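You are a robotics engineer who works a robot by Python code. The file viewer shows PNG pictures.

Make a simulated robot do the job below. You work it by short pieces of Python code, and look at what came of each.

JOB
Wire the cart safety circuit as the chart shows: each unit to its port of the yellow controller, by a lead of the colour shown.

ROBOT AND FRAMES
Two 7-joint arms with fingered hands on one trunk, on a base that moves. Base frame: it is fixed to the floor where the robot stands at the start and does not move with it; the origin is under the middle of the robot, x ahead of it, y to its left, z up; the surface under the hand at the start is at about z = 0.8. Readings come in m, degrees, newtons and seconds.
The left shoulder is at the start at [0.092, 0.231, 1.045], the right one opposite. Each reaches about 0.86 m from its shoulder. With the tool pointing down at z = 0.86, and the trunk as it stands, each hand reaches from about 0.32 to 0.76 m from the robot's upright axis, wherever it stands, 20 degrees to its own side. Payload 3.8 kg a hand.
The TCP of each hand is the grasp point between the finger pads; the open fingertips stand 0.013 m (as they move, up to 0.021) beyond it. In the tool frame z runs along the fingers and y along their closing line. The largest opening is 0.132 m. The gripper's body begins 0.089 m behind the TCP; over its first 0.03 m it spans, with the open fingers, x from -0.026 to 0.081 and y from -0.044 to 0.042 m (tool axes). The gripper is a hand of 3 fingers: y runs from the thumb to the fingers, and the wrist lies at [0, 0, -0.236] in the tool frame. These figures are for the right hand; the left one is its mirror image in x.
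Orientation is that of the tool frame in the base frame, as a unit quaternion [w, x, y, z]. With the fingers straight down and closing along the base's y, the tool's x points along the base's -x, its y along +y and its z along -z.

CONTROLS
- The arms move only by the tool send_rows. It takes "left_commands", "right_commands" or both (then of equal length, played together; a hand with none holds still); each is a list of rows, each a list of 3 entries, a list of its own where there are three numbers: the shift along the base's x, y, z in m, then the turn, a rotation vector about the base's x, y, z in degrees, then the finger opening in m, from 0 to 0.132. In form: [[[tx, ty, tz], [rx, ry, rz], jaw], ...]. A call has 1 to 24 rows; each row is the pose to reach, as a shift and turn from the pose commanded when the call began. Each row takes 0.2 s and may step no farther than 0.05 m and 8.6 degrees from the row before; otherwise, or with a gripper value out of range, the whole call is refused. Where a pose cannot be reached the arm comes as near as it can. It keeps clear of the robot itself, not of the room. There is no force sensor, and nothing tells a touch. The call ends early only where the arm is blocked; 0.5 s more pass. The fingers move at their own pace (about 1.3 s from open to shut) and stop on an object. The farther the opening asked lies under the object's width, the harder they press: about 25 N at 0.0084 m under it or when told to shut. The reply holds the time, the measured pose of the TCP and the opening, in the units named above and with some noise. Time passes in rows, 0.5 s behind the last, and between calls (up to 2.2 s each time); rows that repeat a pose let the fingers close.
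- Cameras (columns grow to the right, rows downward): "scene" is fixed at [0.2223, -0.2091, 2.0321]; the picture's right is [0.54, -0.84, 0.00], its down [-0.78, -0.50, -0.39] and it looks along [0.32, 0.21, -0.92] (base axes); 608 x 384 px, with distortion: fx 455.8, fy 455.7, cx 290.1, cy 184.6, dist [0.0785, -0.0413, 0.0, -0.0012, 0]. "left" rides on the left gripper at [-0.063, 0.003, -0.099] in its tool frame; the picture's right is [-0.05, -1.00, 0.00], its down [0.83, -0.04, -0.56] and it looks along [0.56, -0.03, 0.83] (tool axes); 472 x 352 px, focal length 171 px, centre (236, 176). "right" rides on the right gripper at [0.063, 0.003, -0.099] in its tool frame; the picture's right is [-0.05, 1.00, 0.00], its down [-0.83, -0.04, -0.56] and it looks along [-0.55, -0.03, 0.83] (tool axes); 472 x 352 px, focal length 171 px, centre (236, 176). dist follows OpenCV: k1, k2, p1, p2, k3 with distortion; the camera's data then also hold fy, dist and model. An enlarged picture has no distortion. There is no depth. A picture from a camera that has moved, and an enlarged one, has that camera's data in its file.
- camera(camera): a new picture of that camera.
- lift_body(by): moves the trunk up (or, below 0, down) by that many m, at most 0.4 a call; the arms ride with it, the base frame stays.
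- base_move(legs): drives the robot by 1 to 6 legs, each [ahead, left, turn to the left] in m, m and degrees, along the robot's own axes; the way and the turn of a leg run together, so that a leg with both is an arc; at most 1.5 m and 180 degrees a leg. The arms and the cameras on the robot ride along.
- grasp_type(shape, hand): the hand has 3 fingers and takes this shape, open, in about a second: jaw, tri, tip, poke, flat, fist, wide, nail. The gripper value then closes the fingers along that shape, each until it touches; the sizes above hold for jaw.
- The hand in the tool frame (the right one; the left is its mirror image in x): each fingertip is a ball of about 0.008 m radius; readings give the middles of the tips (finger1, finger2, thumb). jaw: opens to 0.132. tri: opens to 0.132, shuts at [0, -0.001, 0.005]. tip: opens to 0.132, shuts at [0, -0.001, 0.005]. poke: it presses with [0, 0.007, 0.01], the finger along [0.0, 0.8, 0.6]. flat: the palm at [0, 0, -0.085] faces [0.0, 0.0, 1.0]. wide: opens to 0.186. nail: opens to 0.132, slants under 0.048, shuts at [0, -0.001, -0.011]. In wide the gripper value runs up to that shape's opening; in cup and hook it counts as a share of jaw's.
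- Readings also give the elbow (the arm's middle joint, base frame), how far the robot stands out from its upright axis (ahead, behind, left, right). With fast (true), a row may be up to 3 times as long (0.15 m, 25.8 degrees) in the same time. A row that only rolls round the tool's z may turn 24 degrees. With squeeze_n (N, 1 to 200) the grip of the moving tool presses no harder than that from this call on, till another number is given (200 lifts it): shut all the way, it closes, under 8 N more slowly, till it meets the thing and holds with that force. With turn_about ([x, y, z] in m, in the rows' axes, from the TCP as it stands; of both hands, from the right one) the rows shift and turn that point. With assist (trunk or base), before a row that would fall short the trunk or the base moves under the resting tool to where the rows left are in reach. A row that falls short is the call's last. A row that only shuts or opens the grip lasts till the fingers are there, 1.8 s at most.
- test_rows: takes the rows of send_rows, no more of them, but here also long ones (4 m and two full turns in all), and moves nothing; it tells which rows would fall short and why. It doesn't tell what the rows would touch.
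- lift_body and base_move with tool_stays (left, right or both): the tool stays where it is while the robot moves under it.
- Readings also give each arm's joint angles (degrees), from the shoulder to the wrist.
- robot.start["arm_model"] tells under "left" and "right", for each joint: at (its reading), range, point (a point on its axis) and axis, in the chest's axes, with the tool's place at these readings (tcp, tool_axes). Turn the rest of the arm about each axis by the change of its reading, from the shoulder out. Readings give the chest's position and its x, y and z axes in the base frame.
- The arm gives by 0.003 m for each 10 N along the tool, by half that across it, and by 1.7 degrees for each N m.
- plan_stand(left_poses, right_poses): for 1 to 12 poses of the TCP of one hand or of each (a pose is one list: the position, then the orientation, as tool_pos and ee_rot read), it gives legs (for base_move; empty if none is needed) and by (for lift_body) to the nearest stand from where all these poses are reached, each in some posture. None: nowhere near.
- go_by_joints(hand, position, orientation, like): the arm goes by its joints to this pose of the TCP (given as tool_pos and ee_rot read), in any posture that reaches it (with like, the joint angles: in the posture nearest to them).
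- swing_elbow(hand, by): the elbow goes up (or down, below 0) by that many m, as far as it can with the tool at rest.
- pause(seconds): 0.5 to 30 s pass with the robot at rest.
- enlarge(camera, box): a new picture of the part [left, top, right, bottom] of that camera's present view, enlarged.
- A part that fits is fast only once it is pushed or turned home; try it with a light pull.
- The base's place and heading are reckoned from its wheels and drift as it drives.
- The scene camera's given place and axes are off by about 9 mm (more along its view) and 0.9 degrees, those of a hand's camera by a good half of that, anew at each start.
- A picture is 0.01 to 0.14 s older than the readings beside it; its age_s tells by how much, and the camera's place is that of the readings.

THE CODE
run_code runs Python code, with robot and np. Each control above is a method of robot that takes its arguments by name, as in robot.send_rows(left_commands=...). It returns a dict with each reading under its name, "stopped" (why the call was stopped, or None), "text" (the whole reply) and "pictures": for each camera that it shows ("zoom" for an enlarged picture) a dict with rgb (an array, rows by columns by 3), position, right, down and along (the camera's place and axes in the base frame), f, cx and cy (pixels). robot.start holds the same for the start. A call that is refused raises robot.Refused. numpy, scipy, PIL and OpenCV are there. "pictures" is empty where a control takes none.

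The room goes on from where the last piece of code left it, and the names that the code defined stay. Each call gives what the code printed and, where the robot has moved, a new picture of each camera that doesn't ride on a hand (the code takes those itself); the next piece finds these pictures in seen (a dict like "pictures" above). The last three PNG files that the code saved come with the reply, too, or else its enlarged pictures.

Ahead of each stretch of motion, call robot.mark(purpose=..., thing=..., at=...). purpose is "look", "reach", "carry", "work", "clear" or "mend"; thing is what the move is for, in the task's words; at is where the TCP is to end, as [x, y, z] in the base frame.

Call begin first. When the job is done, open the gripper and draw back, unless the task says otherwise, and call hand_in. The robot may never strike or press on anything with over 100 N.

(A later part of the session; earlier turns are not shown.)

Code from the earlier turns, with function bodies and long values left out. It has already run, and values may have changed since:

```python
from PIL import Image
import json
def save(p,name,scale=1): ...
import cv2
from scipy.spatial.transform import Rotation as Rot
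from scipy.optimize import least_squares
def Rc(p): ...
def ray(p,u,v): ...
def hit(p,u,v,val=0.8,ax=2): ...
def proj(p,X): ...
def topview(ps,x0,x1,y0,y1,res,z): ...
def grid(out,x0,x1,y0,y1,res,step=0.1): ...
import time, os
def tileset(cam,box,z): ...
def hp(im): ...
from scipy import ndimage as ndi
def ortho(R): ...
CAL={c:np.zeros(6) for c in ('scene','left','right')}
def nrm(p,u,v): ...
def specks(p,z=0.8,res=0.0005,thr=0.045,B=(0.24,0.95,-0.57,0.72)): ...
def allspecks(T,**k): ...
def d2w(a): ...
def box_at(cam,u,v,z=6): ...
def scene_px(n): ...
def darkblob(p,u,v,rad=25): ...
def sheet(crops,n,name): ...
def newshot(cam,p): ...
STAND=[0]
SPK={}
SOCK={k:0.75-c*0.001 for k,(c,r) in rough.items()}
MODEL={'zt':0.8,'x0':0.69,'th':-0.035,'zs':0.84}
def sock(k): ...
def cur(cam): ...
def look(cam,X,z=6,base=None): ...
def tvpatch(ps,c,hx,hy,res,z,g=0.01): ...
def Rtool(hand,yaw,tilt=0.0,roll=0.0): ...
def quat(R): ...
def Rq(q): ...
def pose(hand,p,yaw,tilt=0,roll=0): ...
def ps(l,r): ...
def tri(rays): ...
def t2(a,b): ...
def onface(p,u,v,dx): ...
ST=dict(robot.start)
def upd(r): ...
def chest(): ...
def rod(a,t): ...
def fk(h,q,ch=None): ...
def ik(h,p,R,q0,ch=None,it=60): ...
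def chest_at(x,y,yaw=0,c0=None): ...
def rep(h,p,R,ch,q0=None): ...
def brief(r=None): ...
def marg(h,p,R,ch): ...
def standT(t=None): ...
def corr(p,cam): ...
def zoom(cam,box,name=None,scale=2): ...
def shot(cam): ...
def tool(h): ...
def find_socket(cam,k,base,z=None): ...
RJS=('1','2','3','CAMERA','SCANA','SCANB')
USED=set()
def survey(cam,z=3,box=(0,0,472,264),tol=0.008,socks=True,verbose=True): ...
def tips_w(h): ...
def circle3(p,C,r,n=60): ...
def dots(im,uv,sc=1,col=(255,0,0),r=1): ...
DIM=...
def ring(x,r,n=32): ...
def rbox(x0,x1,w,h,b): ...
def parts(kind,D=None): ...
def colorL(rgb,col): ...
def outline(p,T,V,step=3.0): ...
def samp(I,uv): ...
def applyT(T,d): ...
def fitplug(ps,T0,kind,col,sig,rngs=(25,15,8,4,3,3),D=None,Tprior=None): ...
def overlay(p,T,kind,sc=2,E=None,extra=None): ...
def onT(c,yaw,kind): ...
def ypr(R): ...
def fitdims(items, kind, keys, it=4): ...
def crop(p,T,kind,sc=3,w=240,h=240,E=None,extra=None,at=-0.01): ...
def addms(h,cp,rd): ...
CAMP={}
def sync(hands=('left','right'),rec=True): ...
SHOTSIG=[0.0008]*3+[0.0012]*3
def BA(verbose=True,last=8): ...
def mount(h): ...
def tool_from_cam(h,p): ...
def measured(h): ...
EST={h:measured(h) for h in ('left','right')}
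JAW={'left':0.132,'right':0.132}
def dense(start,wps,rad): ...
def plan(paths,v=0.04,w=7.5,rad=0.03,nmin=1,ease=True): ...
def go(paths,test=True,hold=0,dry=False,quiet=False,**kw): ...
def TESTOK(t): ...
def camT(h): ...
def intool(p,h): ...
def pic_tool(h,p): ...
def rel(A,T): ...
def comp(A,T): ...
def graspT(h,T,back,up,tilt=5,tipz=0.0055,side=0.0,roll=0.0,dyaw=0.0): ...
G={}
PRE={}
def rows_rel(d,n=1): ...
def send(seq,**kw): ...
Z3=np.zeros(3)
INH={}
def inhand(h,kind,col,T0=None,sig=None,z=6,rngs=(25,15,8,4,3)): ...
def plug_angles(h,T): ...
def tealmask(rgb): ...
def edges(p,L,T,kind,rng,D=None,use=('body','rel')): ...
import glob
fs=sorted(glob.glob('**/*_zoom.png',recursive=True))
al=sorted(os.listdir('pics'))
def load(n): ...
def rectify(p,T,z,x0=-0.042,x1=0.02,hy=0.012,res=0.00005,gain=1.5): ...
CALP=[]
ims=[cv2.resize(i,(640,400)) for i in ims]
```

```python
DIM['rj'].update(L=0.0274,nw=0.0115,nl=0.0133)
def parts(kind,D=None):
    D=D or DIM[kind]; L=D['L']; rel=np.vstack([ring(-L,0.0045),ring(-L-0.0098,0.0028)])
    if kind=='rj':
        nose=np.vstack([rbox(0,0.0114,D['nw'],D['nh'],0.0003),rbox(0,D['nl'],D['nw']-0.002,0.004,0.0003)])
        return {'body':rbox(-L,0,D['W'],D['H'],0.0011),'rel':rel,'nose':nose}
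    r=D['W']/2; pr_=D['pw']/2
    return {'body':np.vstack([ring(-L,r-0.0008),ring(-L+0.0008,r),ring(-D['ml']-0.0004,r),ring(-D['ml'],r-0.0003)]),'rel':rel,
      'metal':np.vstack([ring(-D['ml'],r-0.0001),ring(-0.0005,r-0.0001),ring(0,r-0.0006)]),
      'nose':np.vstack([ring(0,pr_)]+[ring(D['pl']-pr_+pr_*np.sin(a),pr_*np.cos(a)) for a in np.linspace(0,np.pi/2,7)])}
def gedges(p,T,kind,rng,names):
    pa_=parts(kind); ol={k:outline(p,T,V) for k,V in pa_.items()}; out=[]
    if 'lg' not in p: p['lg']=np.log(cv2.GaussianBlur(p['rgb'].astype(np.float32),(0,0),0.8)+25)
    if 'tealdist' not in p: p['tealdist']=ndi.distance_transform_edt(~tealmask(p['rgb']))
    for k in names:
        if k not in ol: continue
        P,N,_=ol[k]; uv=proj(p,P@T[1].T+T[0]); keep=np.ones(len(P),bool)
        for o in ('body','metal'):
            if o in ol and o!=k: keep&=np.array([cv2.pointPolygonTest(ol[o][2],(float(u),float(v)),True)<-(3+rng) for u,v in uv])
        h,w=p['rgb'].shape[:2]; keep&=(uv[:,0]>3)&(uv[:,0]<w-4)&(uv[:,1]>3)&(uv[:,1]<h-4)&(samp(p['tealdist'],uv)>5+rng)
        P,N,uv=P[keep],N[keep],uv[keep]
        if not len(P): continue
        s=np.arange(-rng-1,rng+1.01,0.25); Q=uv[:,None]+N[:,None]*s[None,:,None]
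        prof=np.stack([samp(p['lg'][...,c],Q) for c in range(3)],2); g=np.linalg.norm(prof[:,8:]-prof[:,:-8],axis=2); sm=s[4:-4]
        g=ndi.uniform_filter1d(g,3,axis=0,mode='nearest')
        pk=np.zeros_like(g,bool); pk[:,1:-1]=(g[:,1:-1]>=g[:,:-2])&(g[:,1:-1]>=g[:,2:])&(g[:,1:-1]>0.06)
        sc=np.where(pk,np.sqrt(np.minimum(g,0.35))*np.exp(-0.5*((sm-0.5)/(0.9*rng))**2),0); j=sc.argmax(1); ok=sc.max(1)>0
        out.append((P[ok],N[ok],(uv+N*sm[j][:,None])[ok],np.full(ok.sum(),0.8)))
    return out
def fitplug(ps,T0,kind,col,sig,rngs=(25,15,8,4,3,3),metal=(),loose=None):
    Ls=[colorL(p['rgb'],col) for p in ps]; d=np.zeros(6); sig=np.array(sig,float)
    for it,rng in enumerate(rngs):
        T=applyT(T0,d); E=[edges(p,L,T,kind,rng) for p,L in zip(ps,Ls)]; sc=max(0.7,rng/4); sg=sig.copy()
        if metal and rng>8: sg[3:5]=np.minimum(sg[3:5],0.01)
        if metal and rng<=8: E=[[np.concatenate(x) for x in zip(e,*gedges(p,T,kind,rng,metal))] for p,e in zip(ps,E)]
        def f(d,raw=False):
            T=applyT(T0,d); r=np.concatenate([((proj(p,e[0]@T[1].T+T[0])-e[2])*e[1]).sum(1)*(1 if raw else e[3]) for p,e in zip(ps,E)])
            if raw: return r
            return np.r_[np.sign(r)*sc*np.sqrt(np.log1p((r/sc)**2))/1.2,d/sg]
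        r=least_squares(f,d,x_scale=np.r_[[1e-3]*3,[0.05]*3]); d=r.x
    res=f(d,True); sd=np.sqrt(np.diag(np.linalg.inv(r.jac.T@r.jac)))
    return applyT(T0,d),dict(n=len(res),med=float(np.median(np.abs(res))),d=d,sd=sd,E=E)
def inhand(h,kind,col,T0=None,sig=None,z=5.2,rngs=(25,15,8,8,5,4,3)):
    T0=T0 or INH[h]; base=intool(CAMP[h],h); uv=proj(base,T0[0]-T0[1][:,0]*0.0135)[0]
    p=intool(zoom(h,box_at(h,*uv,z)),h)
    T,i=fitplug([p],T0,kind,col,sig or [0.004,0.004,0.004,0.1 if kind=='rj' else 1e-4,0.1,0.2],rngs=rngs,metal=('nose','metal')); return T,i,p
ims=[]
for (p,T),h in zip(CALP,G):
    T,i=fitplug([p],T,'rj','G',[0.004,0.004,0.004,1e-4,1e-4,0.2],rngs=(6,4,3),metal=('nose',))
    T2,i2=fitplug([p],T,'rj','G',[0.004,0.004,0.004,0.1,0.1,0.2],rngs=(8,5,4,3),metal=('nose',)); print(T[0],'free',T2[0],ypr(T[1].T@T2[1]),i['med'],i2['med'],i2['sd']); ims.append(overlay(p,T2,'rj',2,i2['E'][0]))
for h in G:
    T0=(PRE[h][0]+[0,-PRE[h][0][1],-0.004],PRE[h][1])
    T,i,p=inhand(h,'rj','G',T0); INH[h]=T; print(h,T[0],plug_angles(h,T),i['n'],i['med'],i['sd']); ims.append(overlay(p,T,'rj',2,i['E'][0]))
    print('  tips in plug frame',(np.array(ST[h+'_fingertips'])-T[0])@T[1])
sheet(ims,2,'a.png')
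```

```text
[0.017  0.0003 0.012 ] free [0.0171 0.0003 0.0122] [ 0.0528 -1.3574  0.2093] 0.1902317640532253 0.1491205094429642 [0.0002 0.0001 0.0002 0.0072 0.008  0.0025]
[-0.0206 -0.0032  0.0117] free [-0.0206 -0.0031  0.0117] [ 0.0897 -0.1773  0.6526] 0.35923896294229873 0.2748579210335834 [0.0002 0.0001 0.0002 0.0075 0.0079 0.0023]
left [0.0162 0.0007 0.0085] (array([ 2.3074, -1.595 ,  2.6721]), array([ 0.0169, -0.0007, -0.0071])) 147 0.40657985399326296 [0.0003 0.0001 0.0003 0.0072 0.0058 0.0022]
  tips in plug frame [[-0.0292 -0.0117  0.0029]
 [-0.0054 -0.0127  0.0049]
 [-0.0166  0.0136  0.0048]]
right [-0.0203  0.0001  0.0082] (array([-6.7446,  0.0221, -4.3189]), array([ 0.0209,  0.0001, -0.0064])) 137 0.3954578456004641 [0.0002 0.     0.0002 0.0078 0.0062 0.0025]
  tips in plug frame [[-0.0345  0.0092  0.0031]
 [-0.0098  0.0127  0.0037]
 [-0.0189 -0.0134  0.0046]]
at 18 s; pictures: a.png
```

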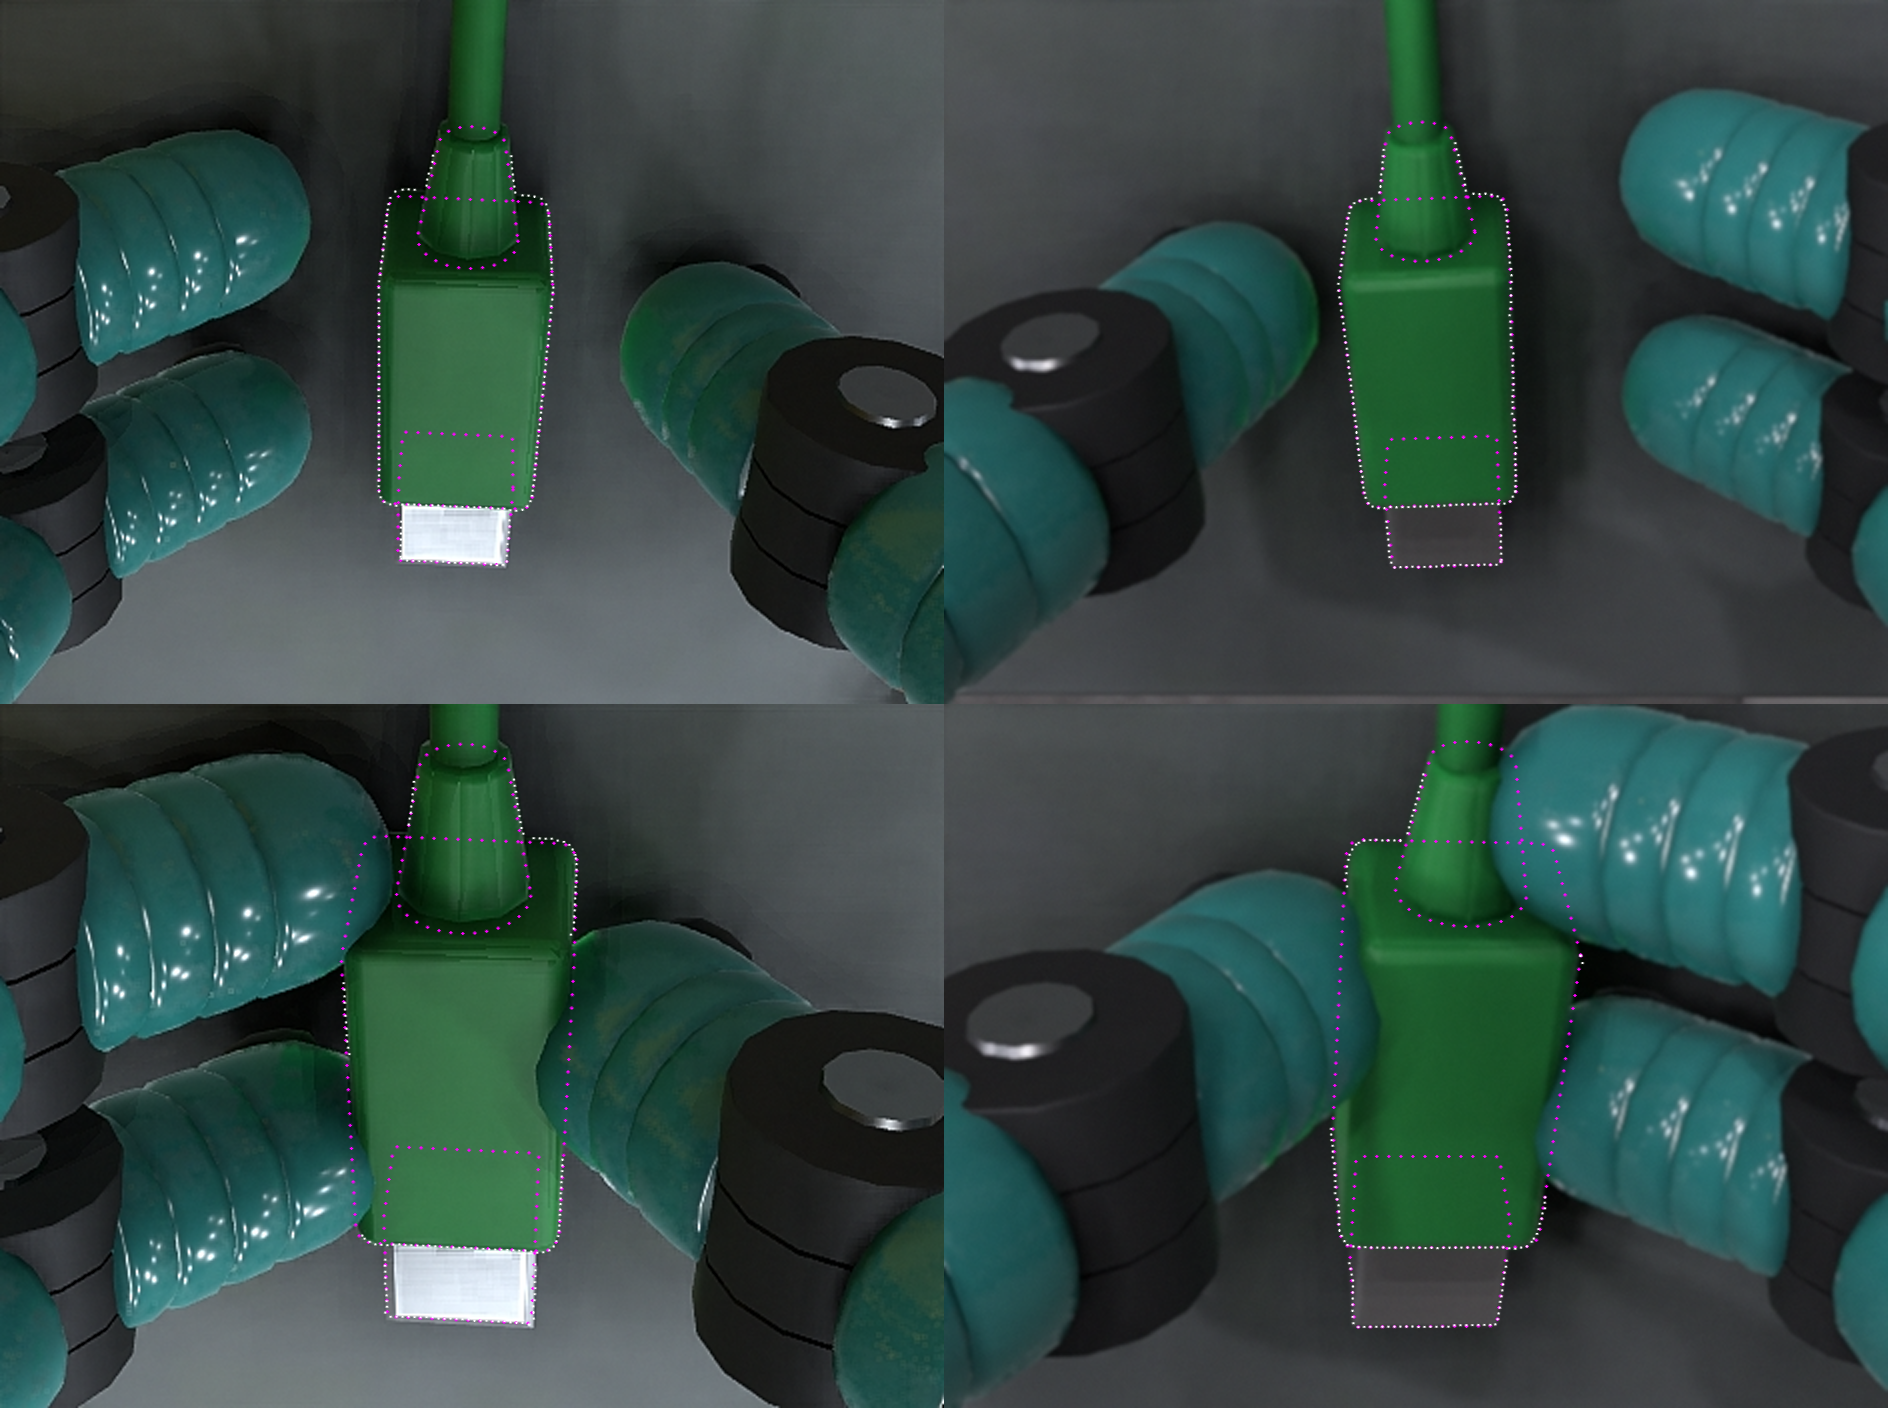

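```python
def inv(T): return (-T[1].T@T[0],T[1].T)
def sockT(k,gap=0.0):
    R=rod([0,0,1],MODEL['th']); return (sock(k)-R[:,0]*gap,R)
NOSE={'rj':0.0133,'rca':0.009}
def tool_for(h,k,gap,T=None): return comp(sockT(k,gap),inv(T or INH[h]))
JOB={'left':'3','right':'SCANB'}; KIND='rj'; COL='G'
INH['left']=applyT(INH['left'],np.array([0,0,0,0,np.radians(-1.2),0]))
pre={h:tool_for(h,JOB[h],NOSE[KIND]+0.012) for h in JOB}
for h in JOB: EST[h]=measured(h); print(h,pre[h][0],EST[h][0])
def slerp(A,B,t): return Rot.from_rotvec(Rot.from_matrix(B@A.T).as_rotvec()*t).as_matrix()@A
L0,R0_=EST['left'],EST['right']
paths={'left':[(L0[0]+[-0.003,-0.004,0.03],L0[1],0),(np.array([0.59,0.205,0.875]),slerp(L0[1],pre['left'][1],0.45),0),(pre['left'][0]+[-0.035,0.004,0.008],slerp(L0[1],pre['left'][1],0.93),0),(pre['left'][0],pre['left'][1],0)],
 'right':[(R0_[0]+[-0.006,0.012,0.03],R0_[1],0),(np.array([0.57,-0.40,0.88]),slerp(R0_[1],pre['right'][1],0.4),0),(pre['right'][0]+[-0.04,-0.012,0.008],slerp(R0_[1],pre['right'][1],0.93),0),(pre['right'][0],pre['right'][1],0)]}
robot.mark(purpose='carry',thing='green lead to port 3 and SCAN B',at=pre['right'][0].tolist())
r=go(paths,v=0.03,w=7); brief()
sheet([cv2.resize(CAMP[h]['rgb'],None,fx=2,fy=2,interpolation=cv2.INTER_CUBIC) for h in JOB],2,'a.png')
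ims=[]
for h in JOB:
    T,i,p=inhand(h,KIND,COL); print(h,T[0],plug_angles(h,T),i['n'],i['med']); INH[h]=T; ims.append(overlay(p,T,KIND,2,i['E'][0]))
sheet(ims,2,'b.png')
```

```text
left [0.6497 0.1795 0.8572] [0.6119 0.2358 0.8136]
right [ 0.6262 -0.2719  0.8566] [ 0.6197 -0.5135  0.813 ]
17 rows; test: every row is in reach
left fingertips at the last pose, as now bent (base frame): [[0.636, 0.166, 0.852], [0.66, 0.164, 0.854], [0.65, 0.191, 0.854]]
right fingertips at the last pose, as now bent (base frame): [[0.614, -0.26, 0.853], [0.638, -0.257, 0.854], [0.627, -0.283, 0.854]]
left at [0.6486 0.1779 0.8549] err mm [-1.1 -1.6 -2.3] deg [ 0.24 -0.26  0.1 ] open 0.0165 [[-0.0118, 0.0137, 0.0039], [0.0119, 0.0138, 0.0037], [0.0001, -0.0124, 0.0022]]
right at [ 0.6254 -0.2722  0.8569] err mm [-0.8 -0.3  0.4] deg [ 0.07  0.04 -0.28] open 0.0156 [[0.012, 0.0117, 0.0039], [-0.0123, 0.0141, 0.0048], [-0.0004, -0.0122, 0.0022]]
left [0.6485 0.1779 0.8545] open 0.0165 q [ 95  62 -87  89  92 -67 -47] elbow [0.41 0.38 1.17]
right [ 0.626  -0.2723  0.8559] open 0.0156 q [ 88  65 -76  95  88 -72 -44] elbow [ 0.4  -0.5   1.15]
base [0.0951, -0.0473, 0.2] chest [0.1042, -0.0501, 1.1507] [0.9614, 0.0007, -0.2751] trunk [-0.445, 0.036] t 21.6 stopped None
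left [0.0178 0.0005 0.0106] (array([2.0091, 0.8885, 1.2296]), array([ 0.0186, -0.0005, -0.009 ])) 155 0.31731707838405543
right [-0.0209 -0.0002  0.009 ] (array([-6.3106,  1.7089, -4.9388]), array([ 0.0216, -0.0002, -0.0072])) 136 0.3680120097485692
at 22 s; pictures: scene, a.png, b.png
```

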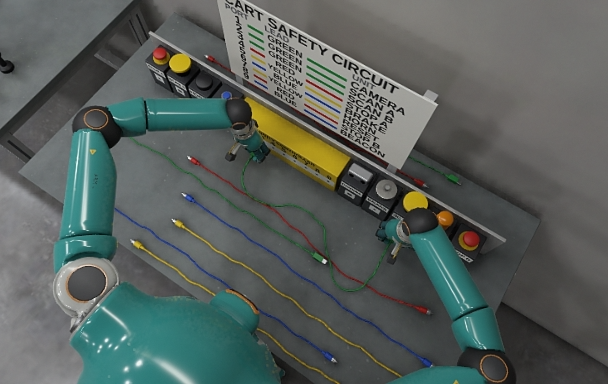

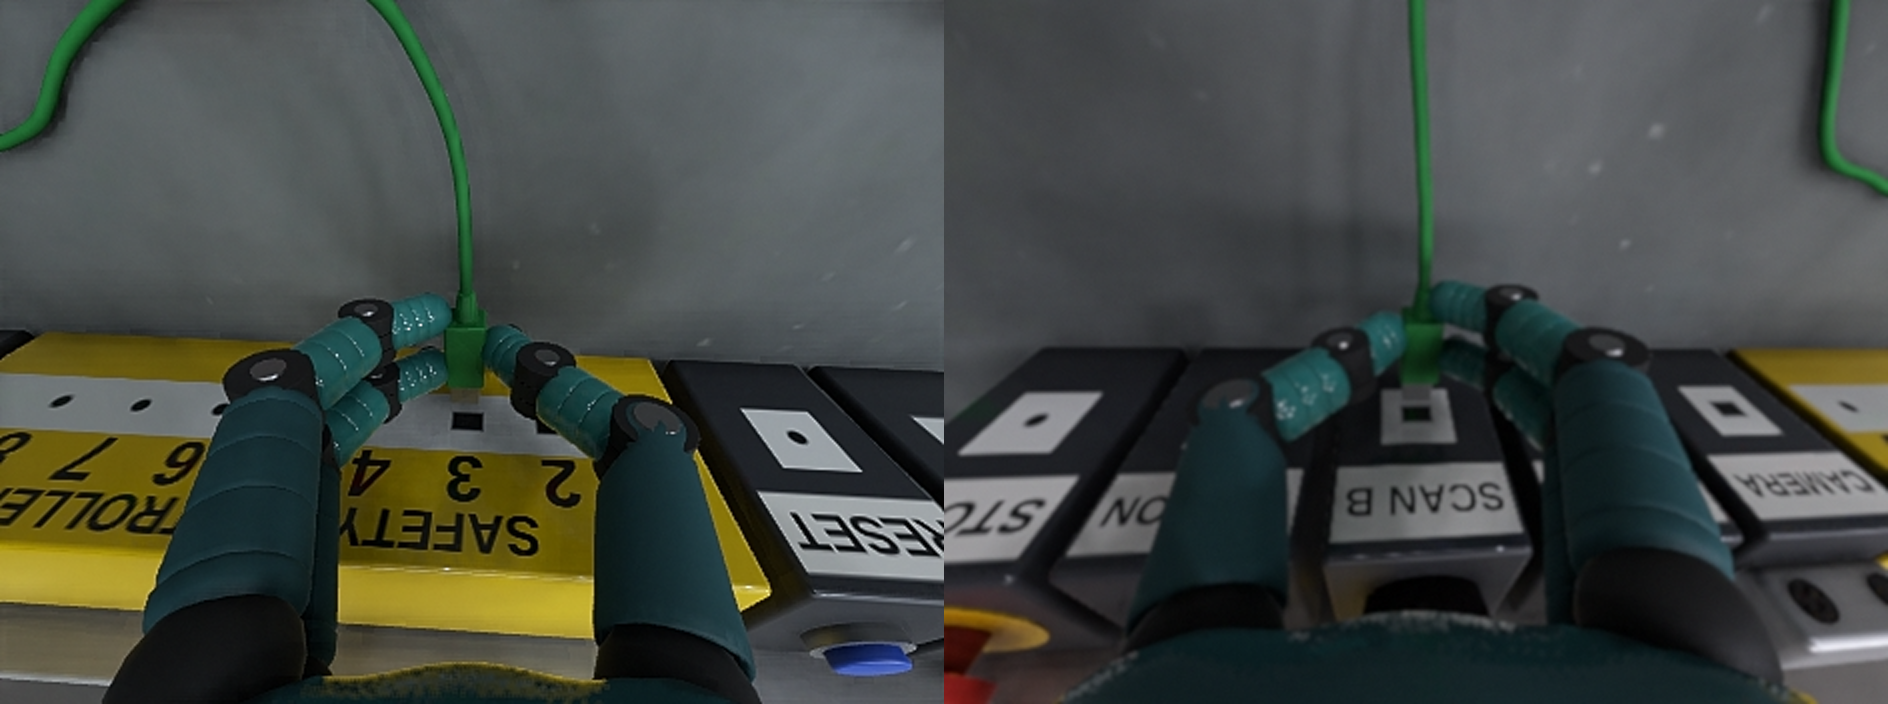

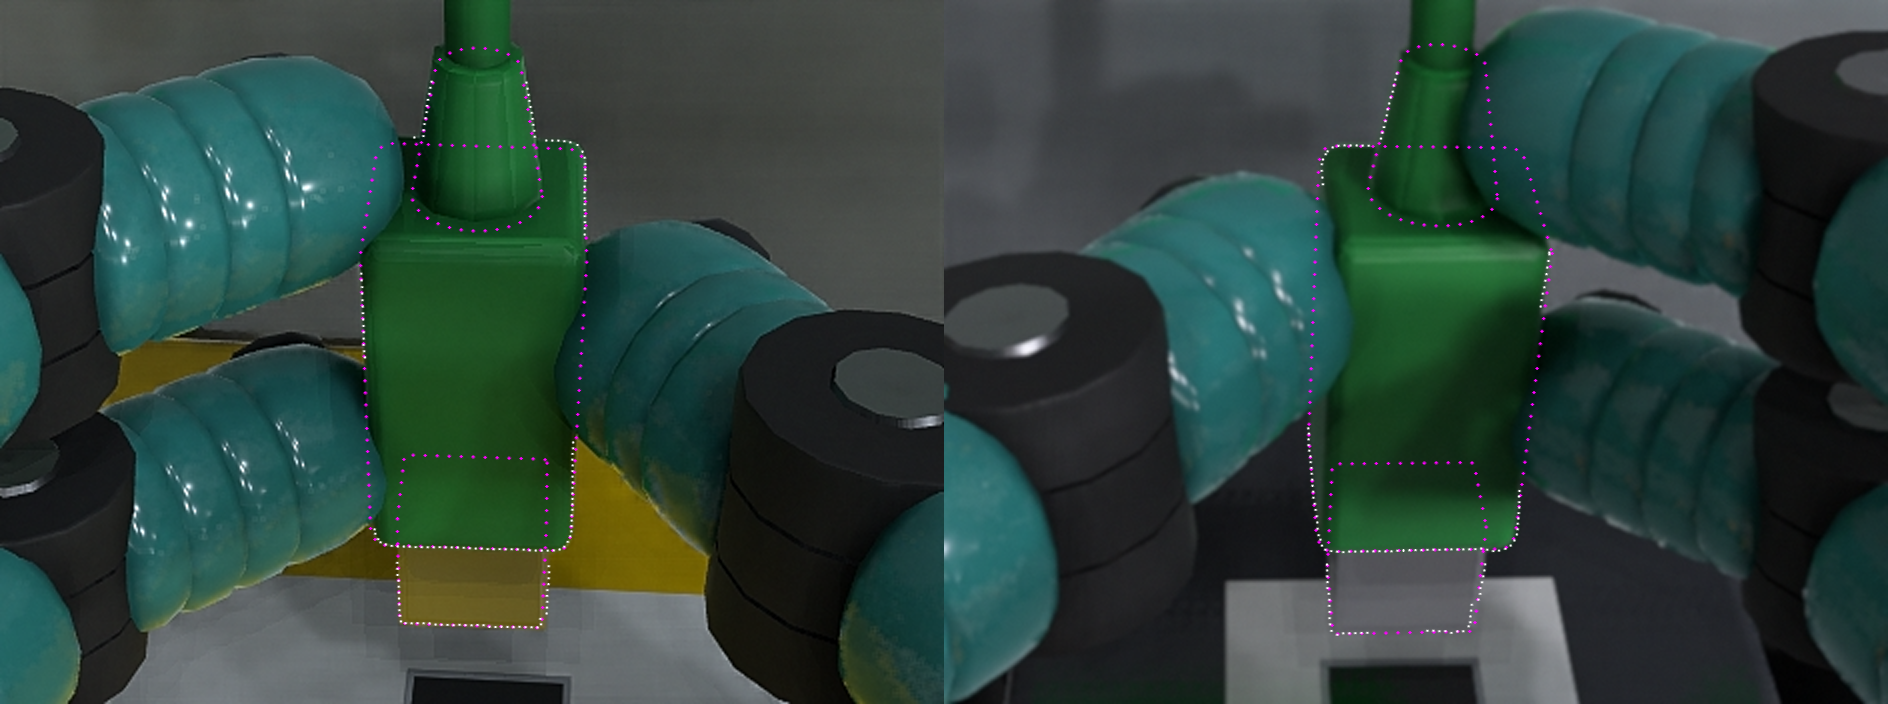

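```python
t=time.time()
s1,b1=survey('left',z=2,box=(0,0,472,176)); s2,b2=survey('right',z=2,box=(0,0,472,176)); print(time.time()-t); BA(last=4); print(time.time()-t)
def shotpose(s):
    d=CAL[s['cam']]+s.get('d',np.zeros(6)); R=Rot.from_rotvec(d[3:]).as_matrix()@s['R']; t=s['t']+s['R'].T@d[:3]; Rz,o=standT(s['stand']); return Rz@t+o,R@Rz.T
def tool_from_pose(h,t,R):
    tc,Rc_=camT(h); Rt=R.T@Rc_; return t-Rt@tc,Rt
def withpose(p,t,R):
    q=dict(p); q['position']=t; q['right'],q['down'],q['along']=R; return q
def sockpts(k):
    T=sockT(k)
    if k in RJS: P=np.array([[0,y,z] for y in np.linspace(-0.0065,0.0065,14) for z in (-0.0046,0.0046)]+[[0,y,z] for y in (-0.0065,0.0065) for z in np.linspace(-0.0046,0.0046,10)])
    else: P=ring(0,0.0033,24)
    return P@T[1].T+T[0]
ims=[]
for h,s in (('left',s1),('right',s2)):
    t_,R_=shotpose(s); A=tool_from_pose(h,t_,R_); T,i,p=inhand(h,KIND,COL); INH[h]=T; W=comp(A,T); e=rel(sockT(JOB[h]),W); tip=e[0]+e[1][:,0]*NOSE[KIND]
    print(h,'tool',A[0],'plug in socket frame mm',np.round(e[0]*1e3,2),'tip',np.round(tip*1e3,2),'angles',ypr(e[1]))
    q=look(h,W[0]+W[1][:,0]*0.008,6,withpose(CAMP[h],t_,R_)); q=withpose(q,t_,R_); ims.append(overlay(q,W,KIND,2,extra=sockpts(JOB[h])))
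sheet(ims,2,'a.png')
zoom('scene',[230,150,420,310],'b.png',2)
```

```text
left specks 8 matched 7 offset [0.0004 0.0002]
  1 area 0 off 12.2 px False
  3 area 127 off 2.7 px True
  7 area 36 off 3.9 px True
  8 area 37 off 4.7 px True
  RESET area 36 off 1.2 px True
right specks 11 matched 7 offset [-0.    -0.001]
  9 area 37 off 3.8 px True
  CAMERA area 121 off 4.4 px True
  BRAKE area 19 off 11.0 px False
  SCANB area 123 off 3.7 px True
  STOPB area 35 off 3.9 px True
13.444403171539307
scene mm [-6.81 -3.02 11.18] deg [ 1.19 -0.56 -1.22] sd [1.18 1.42 1.96] [0.05 0.05 0.07]
left mm [ 0.63 -4.19 -3.29] deg [ 0.31 -0.26  0.11] sd [0.47 1.15 1.42] [0.04 0.05 0.06]
right mm [ 0.93  1.77 -2.74] deg [-0.46  0.11  0.22] sd [0.57 1.15 1.46] [0.05 0.06 0.07]
{'zt': 0.7985, 'x0': 0.6841, 'th': -0.0431, 'zs': 0.8507} sd [0.0018 0.0006 0.0014 0.0018] {1: array([-0.0001,  0.0005, -0.0013])}
6 left 16 med 0.80 max 8.2 [-0.38 -0.15  0.37] [ 0.04  0.05 -0.06]
7 right 3 med 0.16 max 0.5 [-0.09 -1.05  0.76] [-0.04 -0.02 -0.02]
8 left 11 med 0.43 max 3.9 [-0.    0.17  0.05] [-0.02 -0.05  0.06]
9 right 11 med 0.54 max 2.0 [-0.51 -0.09 -0.  ] [ 0.02 -0.02  0.03]
25.33026385307312
left tool [0.6488 0.178  0.8554] plug in socket frame mm [-23.97  -1.42  -3.62] tip [-10.68  -1.42  -3.27] angles [-0.02    1.5061 -1.2908]
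right tool [ 0.6257 -0.2727  0.8579] plug in socket frame mm [-25.2   -1.32   0.52] tip [-11.91  -1.31   0.96] angles [ 0.0232  1.8746 -0.4824]
at 22 s; pictures: a.png, b.png
```

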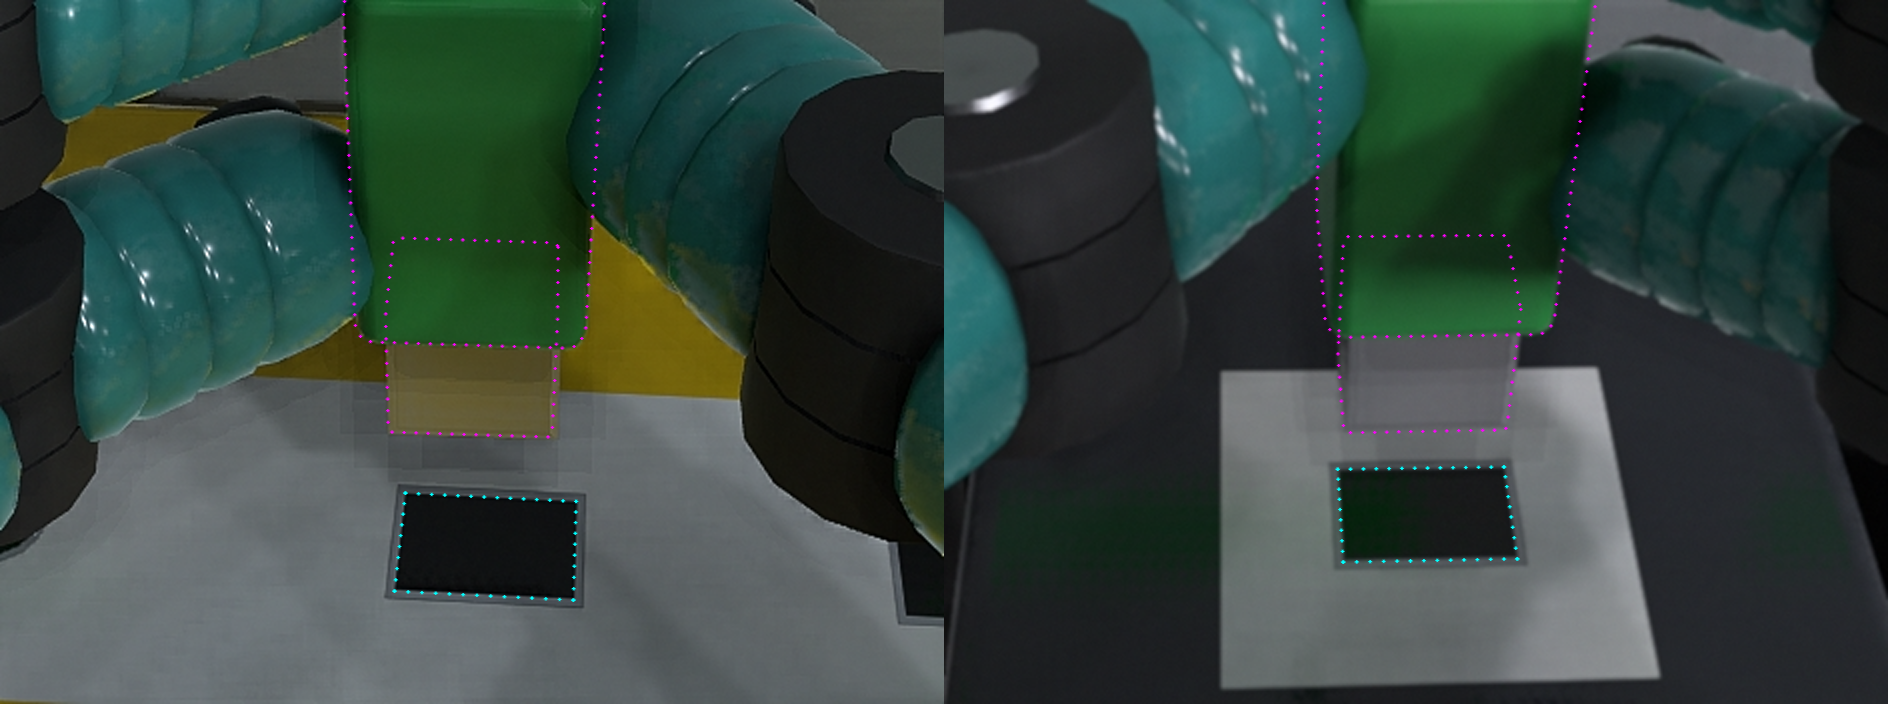

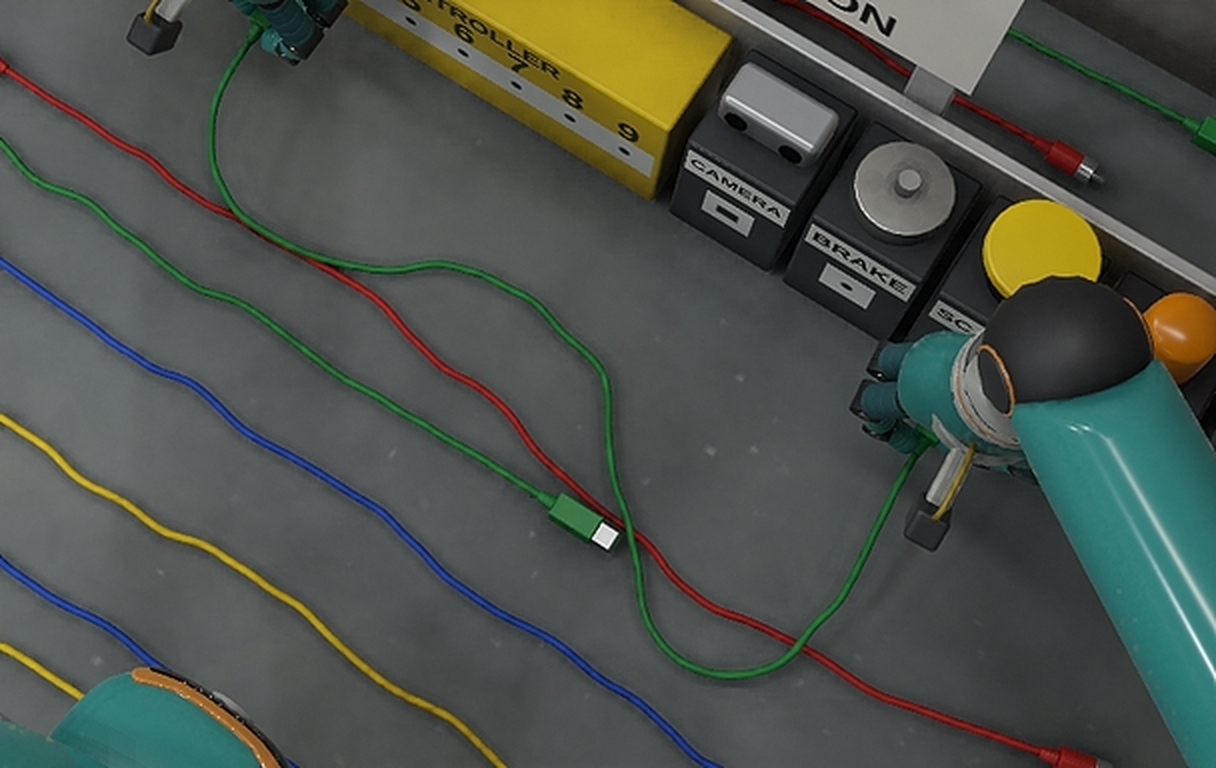

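```python
def pnp(cam,raw,obs,prior=None):
    q=corr(raw,cam); R0=Rc(q); t0=q['position']; P=np.array([o[0] for o in obs]).reshape(-1,3); n=np.array([o[1] for o in obs]).reshape(-1,2); sg=np.array([o[2] for o in obs])
    def f(d,raw_=False):
        R=cv2.Rodrigues(d[3:])[0]@R0; C=(P-(t0+d[:3]))@R.T; e=(C[:,:2]/C[:,2:]-n)/sg[:,None]
        if raw_: return np.hypot(*e.T)
        m=(e**2).sum(1); return np.r_[(e*np.sqrt(4*np.log1p(m/4)/np.maximum(m,1e-12))[:,None]).ravel(),d/np.array(prior or SHOTSIG)]
    d=np.zeros(6)
    if len(obs):
        r0=least_squares(lambda d:np.r_[(((P-(t0+d[:3]))@(cv2.Rodrigues(d[3:])[0]@R0).T)[:,:2]/((P-(t0+d[:3]))@(cv2.Rodrigues(d[3:])[0]@R0).T)[:,2:]-n).ravel()/np.repeat(sg,2)/4,d/np.array(prior or SHOTSIG)],d,loss='soft_l1',x_scale=1e-3); d=r0.x
    r=least_squares(f,d,x_scale=1e-3); d=r.x; sd=np.sqrt(np.diag(np.linalg.inv(r.jac.T@r.jac)))
    return t0+d[:3],cv2.Rodrigues(d[3:])[0]@R0,dict(d=d,sd=sd,res=f(d,True))
def locate(h,spk=True,skip=(),verbose=True,prior=None,tol=0.003):
    base=corr(CAMP[h],h); obs=[]; names=[]
    for k in SOCK:
        if k in USED or k in skip or abs(SOCK[k]-base['position'][1])>0.25: continue
        f=find_socket(h,k,base)
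        if f is None: continue
        if (112<f[1]<135) if k in RJS else (31<f[1]<41):
            obs.append((sock(k),f[0],0.0001/np.linalg.norm(sock(k)-base['position']))); names.append(k)
    if spk:
        T=[corr(p,h) for p in tileset(h,(0,0,472,176),2)]
        sp=[a for a in allspecks(T,z=MODEL['zt'],B=(0.24,0.72,-0.58,0.71))]; ks=list(SPK); K=np.array([SPK[k] for k in ks])
        for a in sp:
            dn=np.linalg.norm(K-a[0][:2],axis=1); j=dn.argmin()
            if dn[j]<tol: obs.append((np.r_[K[j],MODEL['zt']],a[1],0.0003/np.linalg.norm(a[0]-base['position']))); names.append('.')
    t,R,i=pnp(h,CAMP[h],obs,prior)
    if verbose: print(h,'located by',' '.join(names),'res',np.round(i['res'],1),'d mm',np.round(i['d'][:3]*1e3,2),'sd',np.round(i['sd'][:3]*1e3,2))
    LOC[h]=(t,R); return tool_from_pose(h,t,R)
LOC={}; REL={}; PICS={}
def status(h,fit=True,skip=(),**k):
    A=locate(h,skip=skip); EST[h]=A
    if fit:
        T,i,p=inhand(h,KIND,COL,**k); INH[h]=T; print('   in hand',np.round(plug_angles(h,T)[1]*1e3,1),np.round(plug_angles(h,T)[0],1),i['n'],round(i['med'],2))
    W=comp(A,INH[h]); e=rel(sockT(JOB[h]),W); tip=e[0]+e[1][:,0]*NOSE[KIND]; REL[h]=e
    print('   face',np.round(e[0]*1e3,2),'TIP',np.round(tip*1e3,2),'angles',np.round(ypr(e[1]),1))
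    base=withpose(CAMP[h],*LOC[h]); q=withpose(look(h,W[0]-W[1][:,0]*0.004,5.2,base),*LOC[h]); PICS[h]=q
    return overlay(q,W,KIND,2,extra=sockpts(JOB[h]))
def aim(h,gap,pitchgain=0.7,roll=None):
    """tool pose that puts the nose tip on the socket axis, body face 'gap' before the socket"""
    e=REL[h]; a=ypr(e[1]); S=sockT(JOB[h])
    rl=0.0 if KIND=='rj' else (a[2] if roll is None else a[2]+roll)
    Rw=S[1]@Rot.from_euler('ZYX',[0,-a[1]*(1-pitchgain),rl],degrees=True).as_matrix()
    tip=S[0]+S[1][:,0]*(NOSE[KIND]-gap); return comp((tip-Rw[:,0]*NOSE[KIND],Rw),inv(INH[h]))
for h,s in (('left',s1),('right',s2)):
    A=tool_from_pose(h,*shotpose(s)); EST[h]=A; REL[h]=rel(sockT(JOB[h]),comp(A,INH[h]))
tg={h:aim(h,NOSE[KIND]+0.002) for h in JOB}
robot.mark(purpose='carry',thing='green plugs to the mouths of port 3 and SCAN B',at=tg['left'][0].tolist())
r=go({h:[(tg[h][0],tg[h][1],0)] for h in JOB},nmin=3,test=False)
sheet([status(h) for h in JOB],2,'a.png')
```

```text
left at [0.6593 0.1805 0.8588] err mm [ 1.6  1.7 -0.5] deg [-0.37  0.15 -0.03] open 0.0164 [[-0.0118, 0.0137, 0.0039], [0.0119, 0.0138, 0.0037], [0.0001, -0.0124, 0.0022]]
right at [ 0.6365 -0.2711  0.8551] err mm [ 0.7  0.8 -2.5] deg [ 0.06 -0.21  0.57] open 0.0156 [[0.012, 0.0117, 0.0039], [-0.0123, 0.0141, 0.0048], [-0.0004, -0.0122, 0.0022]]
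left located by 6 7 8 RESET . . . . . . . . . res [0.2 0.3 0.2 0.  0.5 0.3 0.3 0.3 2.6 0.3 0.8 2.  0.6] d mm [-1.43 -0.87  0.44] sd [0.12 0.15 0.1 ]
   in hand [18.7 -0.3 -8.2] [2.  1.9 0.9] 158 0.39
   face [-14.65   1.57   0.67] TIP [-1.35  1.57  0.97] angles [ 0.   1.3 -0.5]
right located by 9 CAMERA STOPB . . . . . . . res [0.4 0.6 0.1 0.6 0.1 0.2 0.2 0.3 0.4 0.3] d mm [-0.68 -0.22  0.66] sd [0.11 0.13 0.09]
   in hand [22.  -0.5 -7.2] [-6.3  3.2 -5.4] 145 0.38
   face [-14.46  -0.01  -1.62] TIP [-1.17  0.1  -1.13] angles [ 0.5  2.1 -0.5]
at 23 s; pictures: scene, a.png
```

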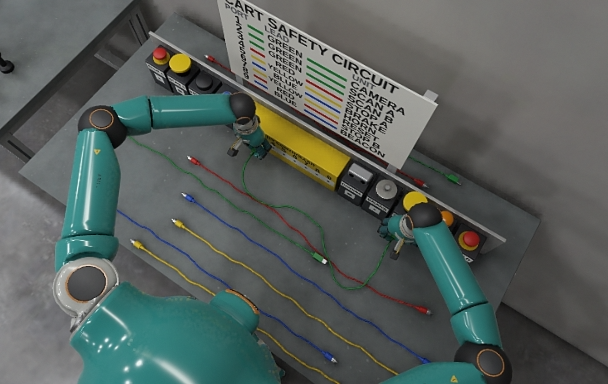

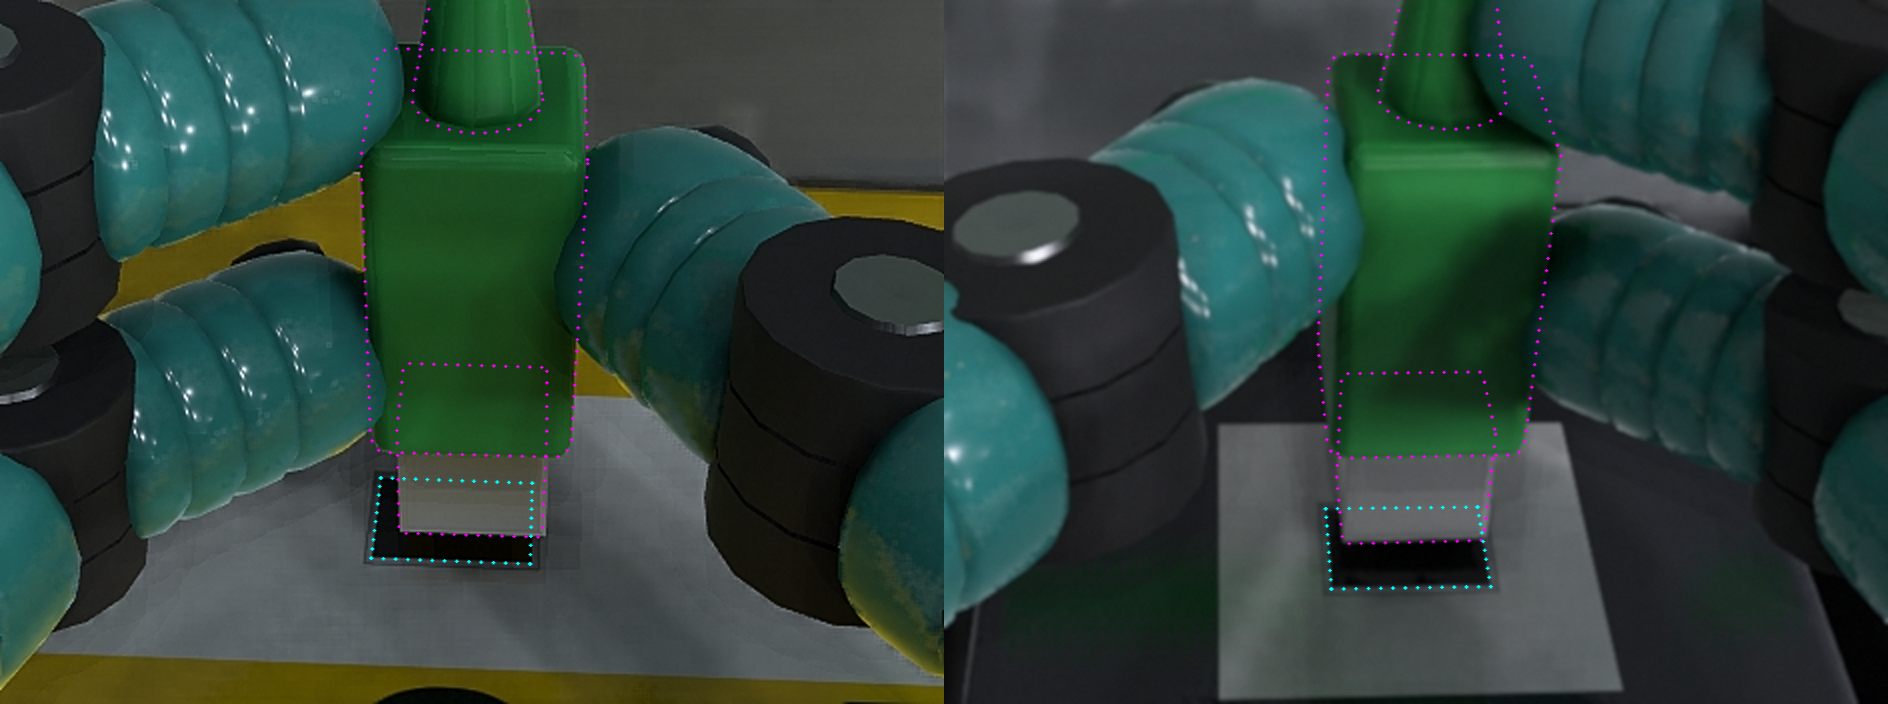

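```python
CMD={h:tg[h][0].copy() for h in JOB}
def slide(steps,**kw):
    """steps: hand -> list of (x,y,z) shifts in the socket frame, from the commanded pose"""
    R=rod([0,0,1],MODEL['th']); n=max(len(s) for s in steps.values())
    seq={h:[(R@np.array(x[:3],float),x[4] if len(x)>4 else Z3,x[3] if len(x)>3 else JAW[h]) for x in list(s)+[s[-1]]*(n-len(s))] for h,s in steps.items()}
    for h in seq: CMD[h]=CMD[h]+seq[h][-1][0]
    return send(seq,**kw)
def tiperr(h): return REL[h][0]+REL[h][1][:,0]*NOSE[KIND]
robot.mark(purpose='work',thing='push green plugs into port 3 and SCAN B',at=(EST['left'][0]+[0.0145,0,0]).tolist())
st={}
for h in JOB:
    e=tiperr(h); st[h]=[(0,-e[1],-e[2]),(0.002,-e[1],-e[2]),(0.004,-e[1],-e[2]),(0.006,-e[1],-e[2])]
r=slide(st)
sheet([status(h,skip=JOB.values()) for h in JOB],2,'a.png')
for h in JOB: print(h,'located - commanded',np.round((EST[h][0]-CMD[h])*1e3,2))
```

```text
left at [0.6634 0.1777 0.859 ] err mm [-1.1 -0.8  0.3] deg [-0.02 -0.05 -0.02] open 0.0164 [[-0.0118, 0.0137, 0.0039], [0.0119, 0.0138, 0.0037], [0.0001, -0.0124, 0.0022]]
right at [ 0.6409 -0.2709  0.8578] err mm [-1.2  1.6  0.2] deg [-0.03  0.26  0.08] open 0.0141 [[0.0113, 0.0121, 0.003], [-0.0115, 0.0131, 0.0037], [-0.0004, -0.0095, 0.0005]]
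left located by 6 7 8 RESET . . . . . . . . . . res [0.3 0.4 0.4 0.  0.2 0.7 0.4 0.5 0.4 1.2 0.6 1.4 0.5 2. ] d mm [-1.06 -0.09 -0.13] sd [0.11 0.14 0.09]
   in hand [18.5 -0.1 -7.8] [2.3 4.6 1.7] 166 0.35
   face [-10.43  -0.42   0.13] TIP [ 2.84 -0.33  1.09] angles [0.4 4.1 0.3]
right located by 9 CAMERA STOPB . . . . . . res [0.5 0.9 0.3 0.3 0.3 0.1 2.7 0.9 1.3] d mm [ 0.7  -0.87 -0.34] sd [0.11 0.15 0.09]
   in hand [20.9 -1.3 -6.6] [-5.5 -0.3 -5.9] 133 0.43
   face [-10.74  -0.43   0.43] TIP [ 2.55 -0.03  0.08] angles [ 1.7 -1.5 -0.9]
left located - commanded [-0.71  0.93  0.42]
right located - commanded [-1.02  0.46 -0.8 ]
at 24 s; pictures: scene, a.png
```

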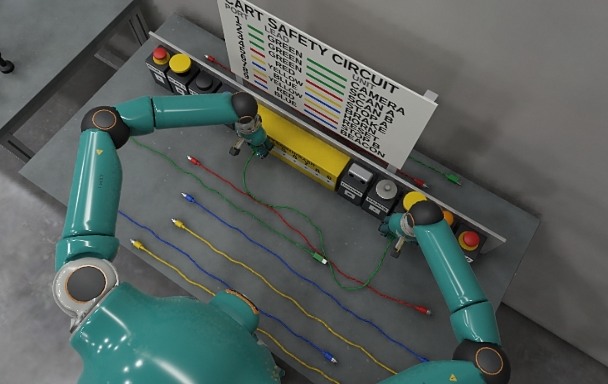

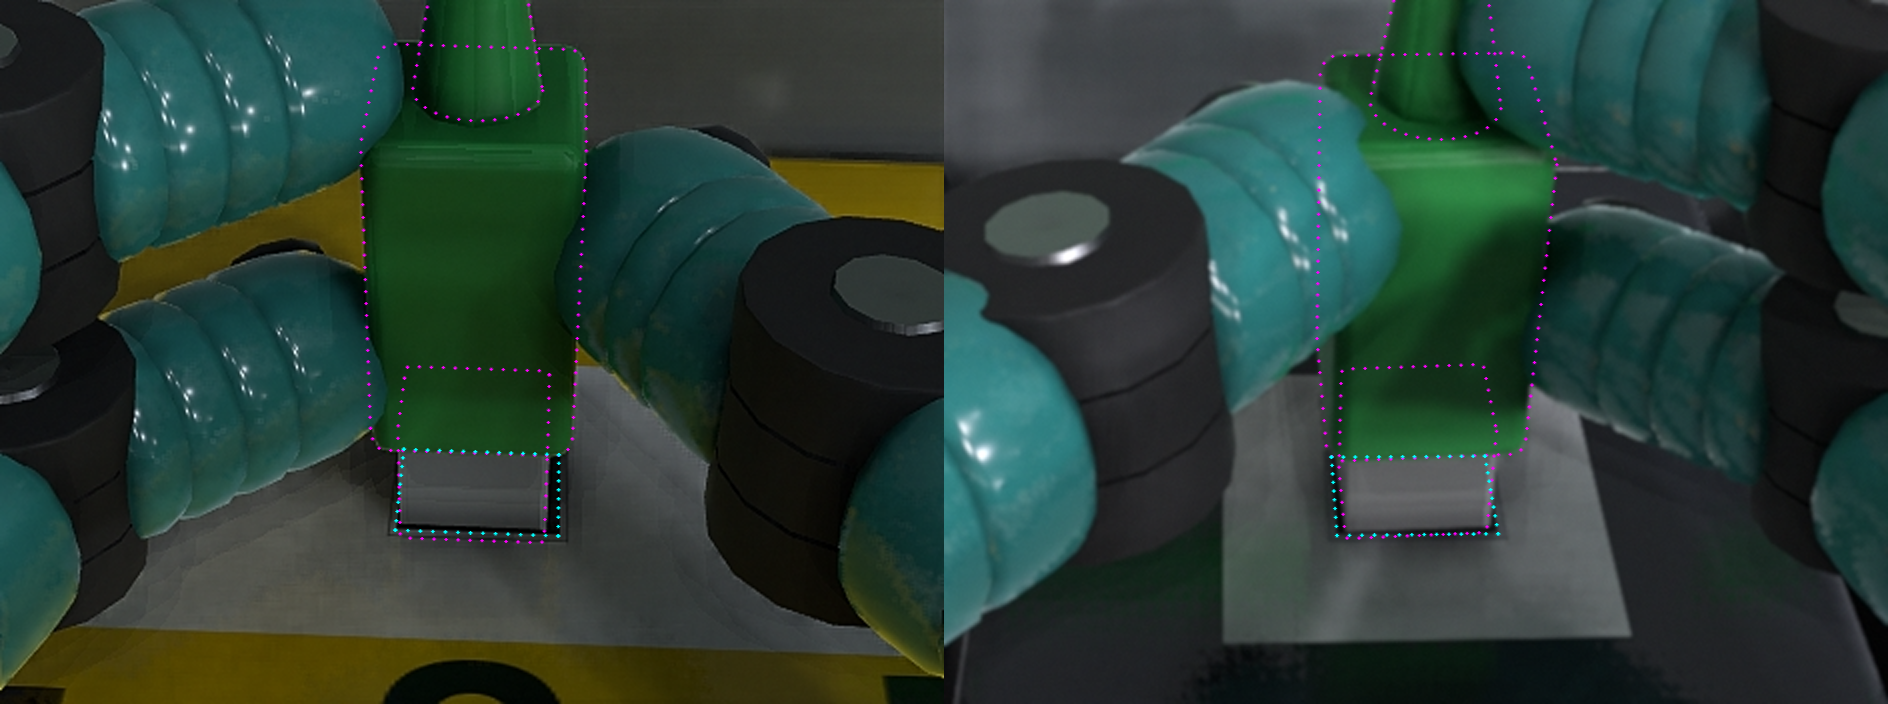

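```python
st={'left':[(x,0.0002,0) for x in (0.0025,0.005,0.0075,0.0095,0.011)],'right':[(x,0,0) for x in (0.0025,0.005,0.0075,0.01,0.012)]}
r=slide(st)
def inhand(h,kind,col,T0=None,sig=None,z=5.2,rngs=(25,15,8,8,5,4,3),metal=('nose','metal')):
    T0=T0 or INH[h]; base=intool(CAMP[h],h); uv=proj(base,T0[0]-T0[1][:,0]*0.0135)[0]
    p=intool(zoom(h,box_at(h,*uv,z)),h)
    T,i=fitplug([p],T0,kind,col,sig or [0.004,0.004,0.004,0.1 if kind=='rj' else 1e-4,0.1,0.2],rngs=rngs,metal=metal); return T,i,p
SEAT=dict(sig=[0.004,0.004,0.002,0.05,0.004,0.1],metal=())
sheet([status(h,skip=JOB.values(),**SEAT) for h in JOB],2,'a.png')
for h in JOB: print(h,'located - commanded',np.round((EST[h][0]-CMD[h])*1e3,2))
sheet([cv2.resize(look('scene',sock(JOB[h]))['rgb'],None,fx=1.5,fy=1.5,interpolation=cv2.INTER_CUBIC) for h in JOB],2,'b.png')
```

```text
left at [0.6702 0.1775 0.8585] err mm [-3.7 -0.1 -0.2] deg [ 0.13  0.26 -0.  ] open 0.0163 [[-0.0118, 0.0137, 0.0039], [0.0119, 0.0138, 0.0037], [0.0001, -0.0124, 0.0022]]
right at [ 0.6457 -0.2709  0.8574] err mm [-7.1  1.4 -0.6] deg [-0.4   0.59 -0.27] open 0.0133 [[0.0116, 0.0099, 0.0031], [-0.0115, 0.0131, 0.0037], [-0.0004, -0.0095, 0.0005]]
left located by 6 7 RESET . . . . . . . . . . res [0.3 0.1 0.5 0.5 0.9 0.  1.6 0.6 0.4 2.3 0.9 1.2 2.5] d mm [-1.29  0.56  0.89] sd [0.12 0.18 0.1 ]
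   in hand [17.7 -0.3 -7.4] [2.2 4.7 2.6] 114 0.22
   face [-4.94 -0.24  0.9 ] TIP [ 8.33 -0.17  1.79] angles [0.3 3.8 1.2]
right located by CAMERA STOPB . . . . . res [0.9 0.4 0.7 0.5 0.6 1.7 2.3] d mm [ 1.87 -1.1   0.13] sd [0.12 0.22 0.09]
   in hand [20.2 -0.3 -6.8] [-3.7 -0.5 -3.2] 83 0.44
   face [-5.04  0.53  0.47] TIP [ 8.23  1.28 -0.  ] angles [ 3.2 -2.   1.4]
left located - commanded [-5.35  1.36  0.91]
right located - commanded [-6.43  0.91 -0.42]
at 39 s; pictures: scene, a.png, b.png
```

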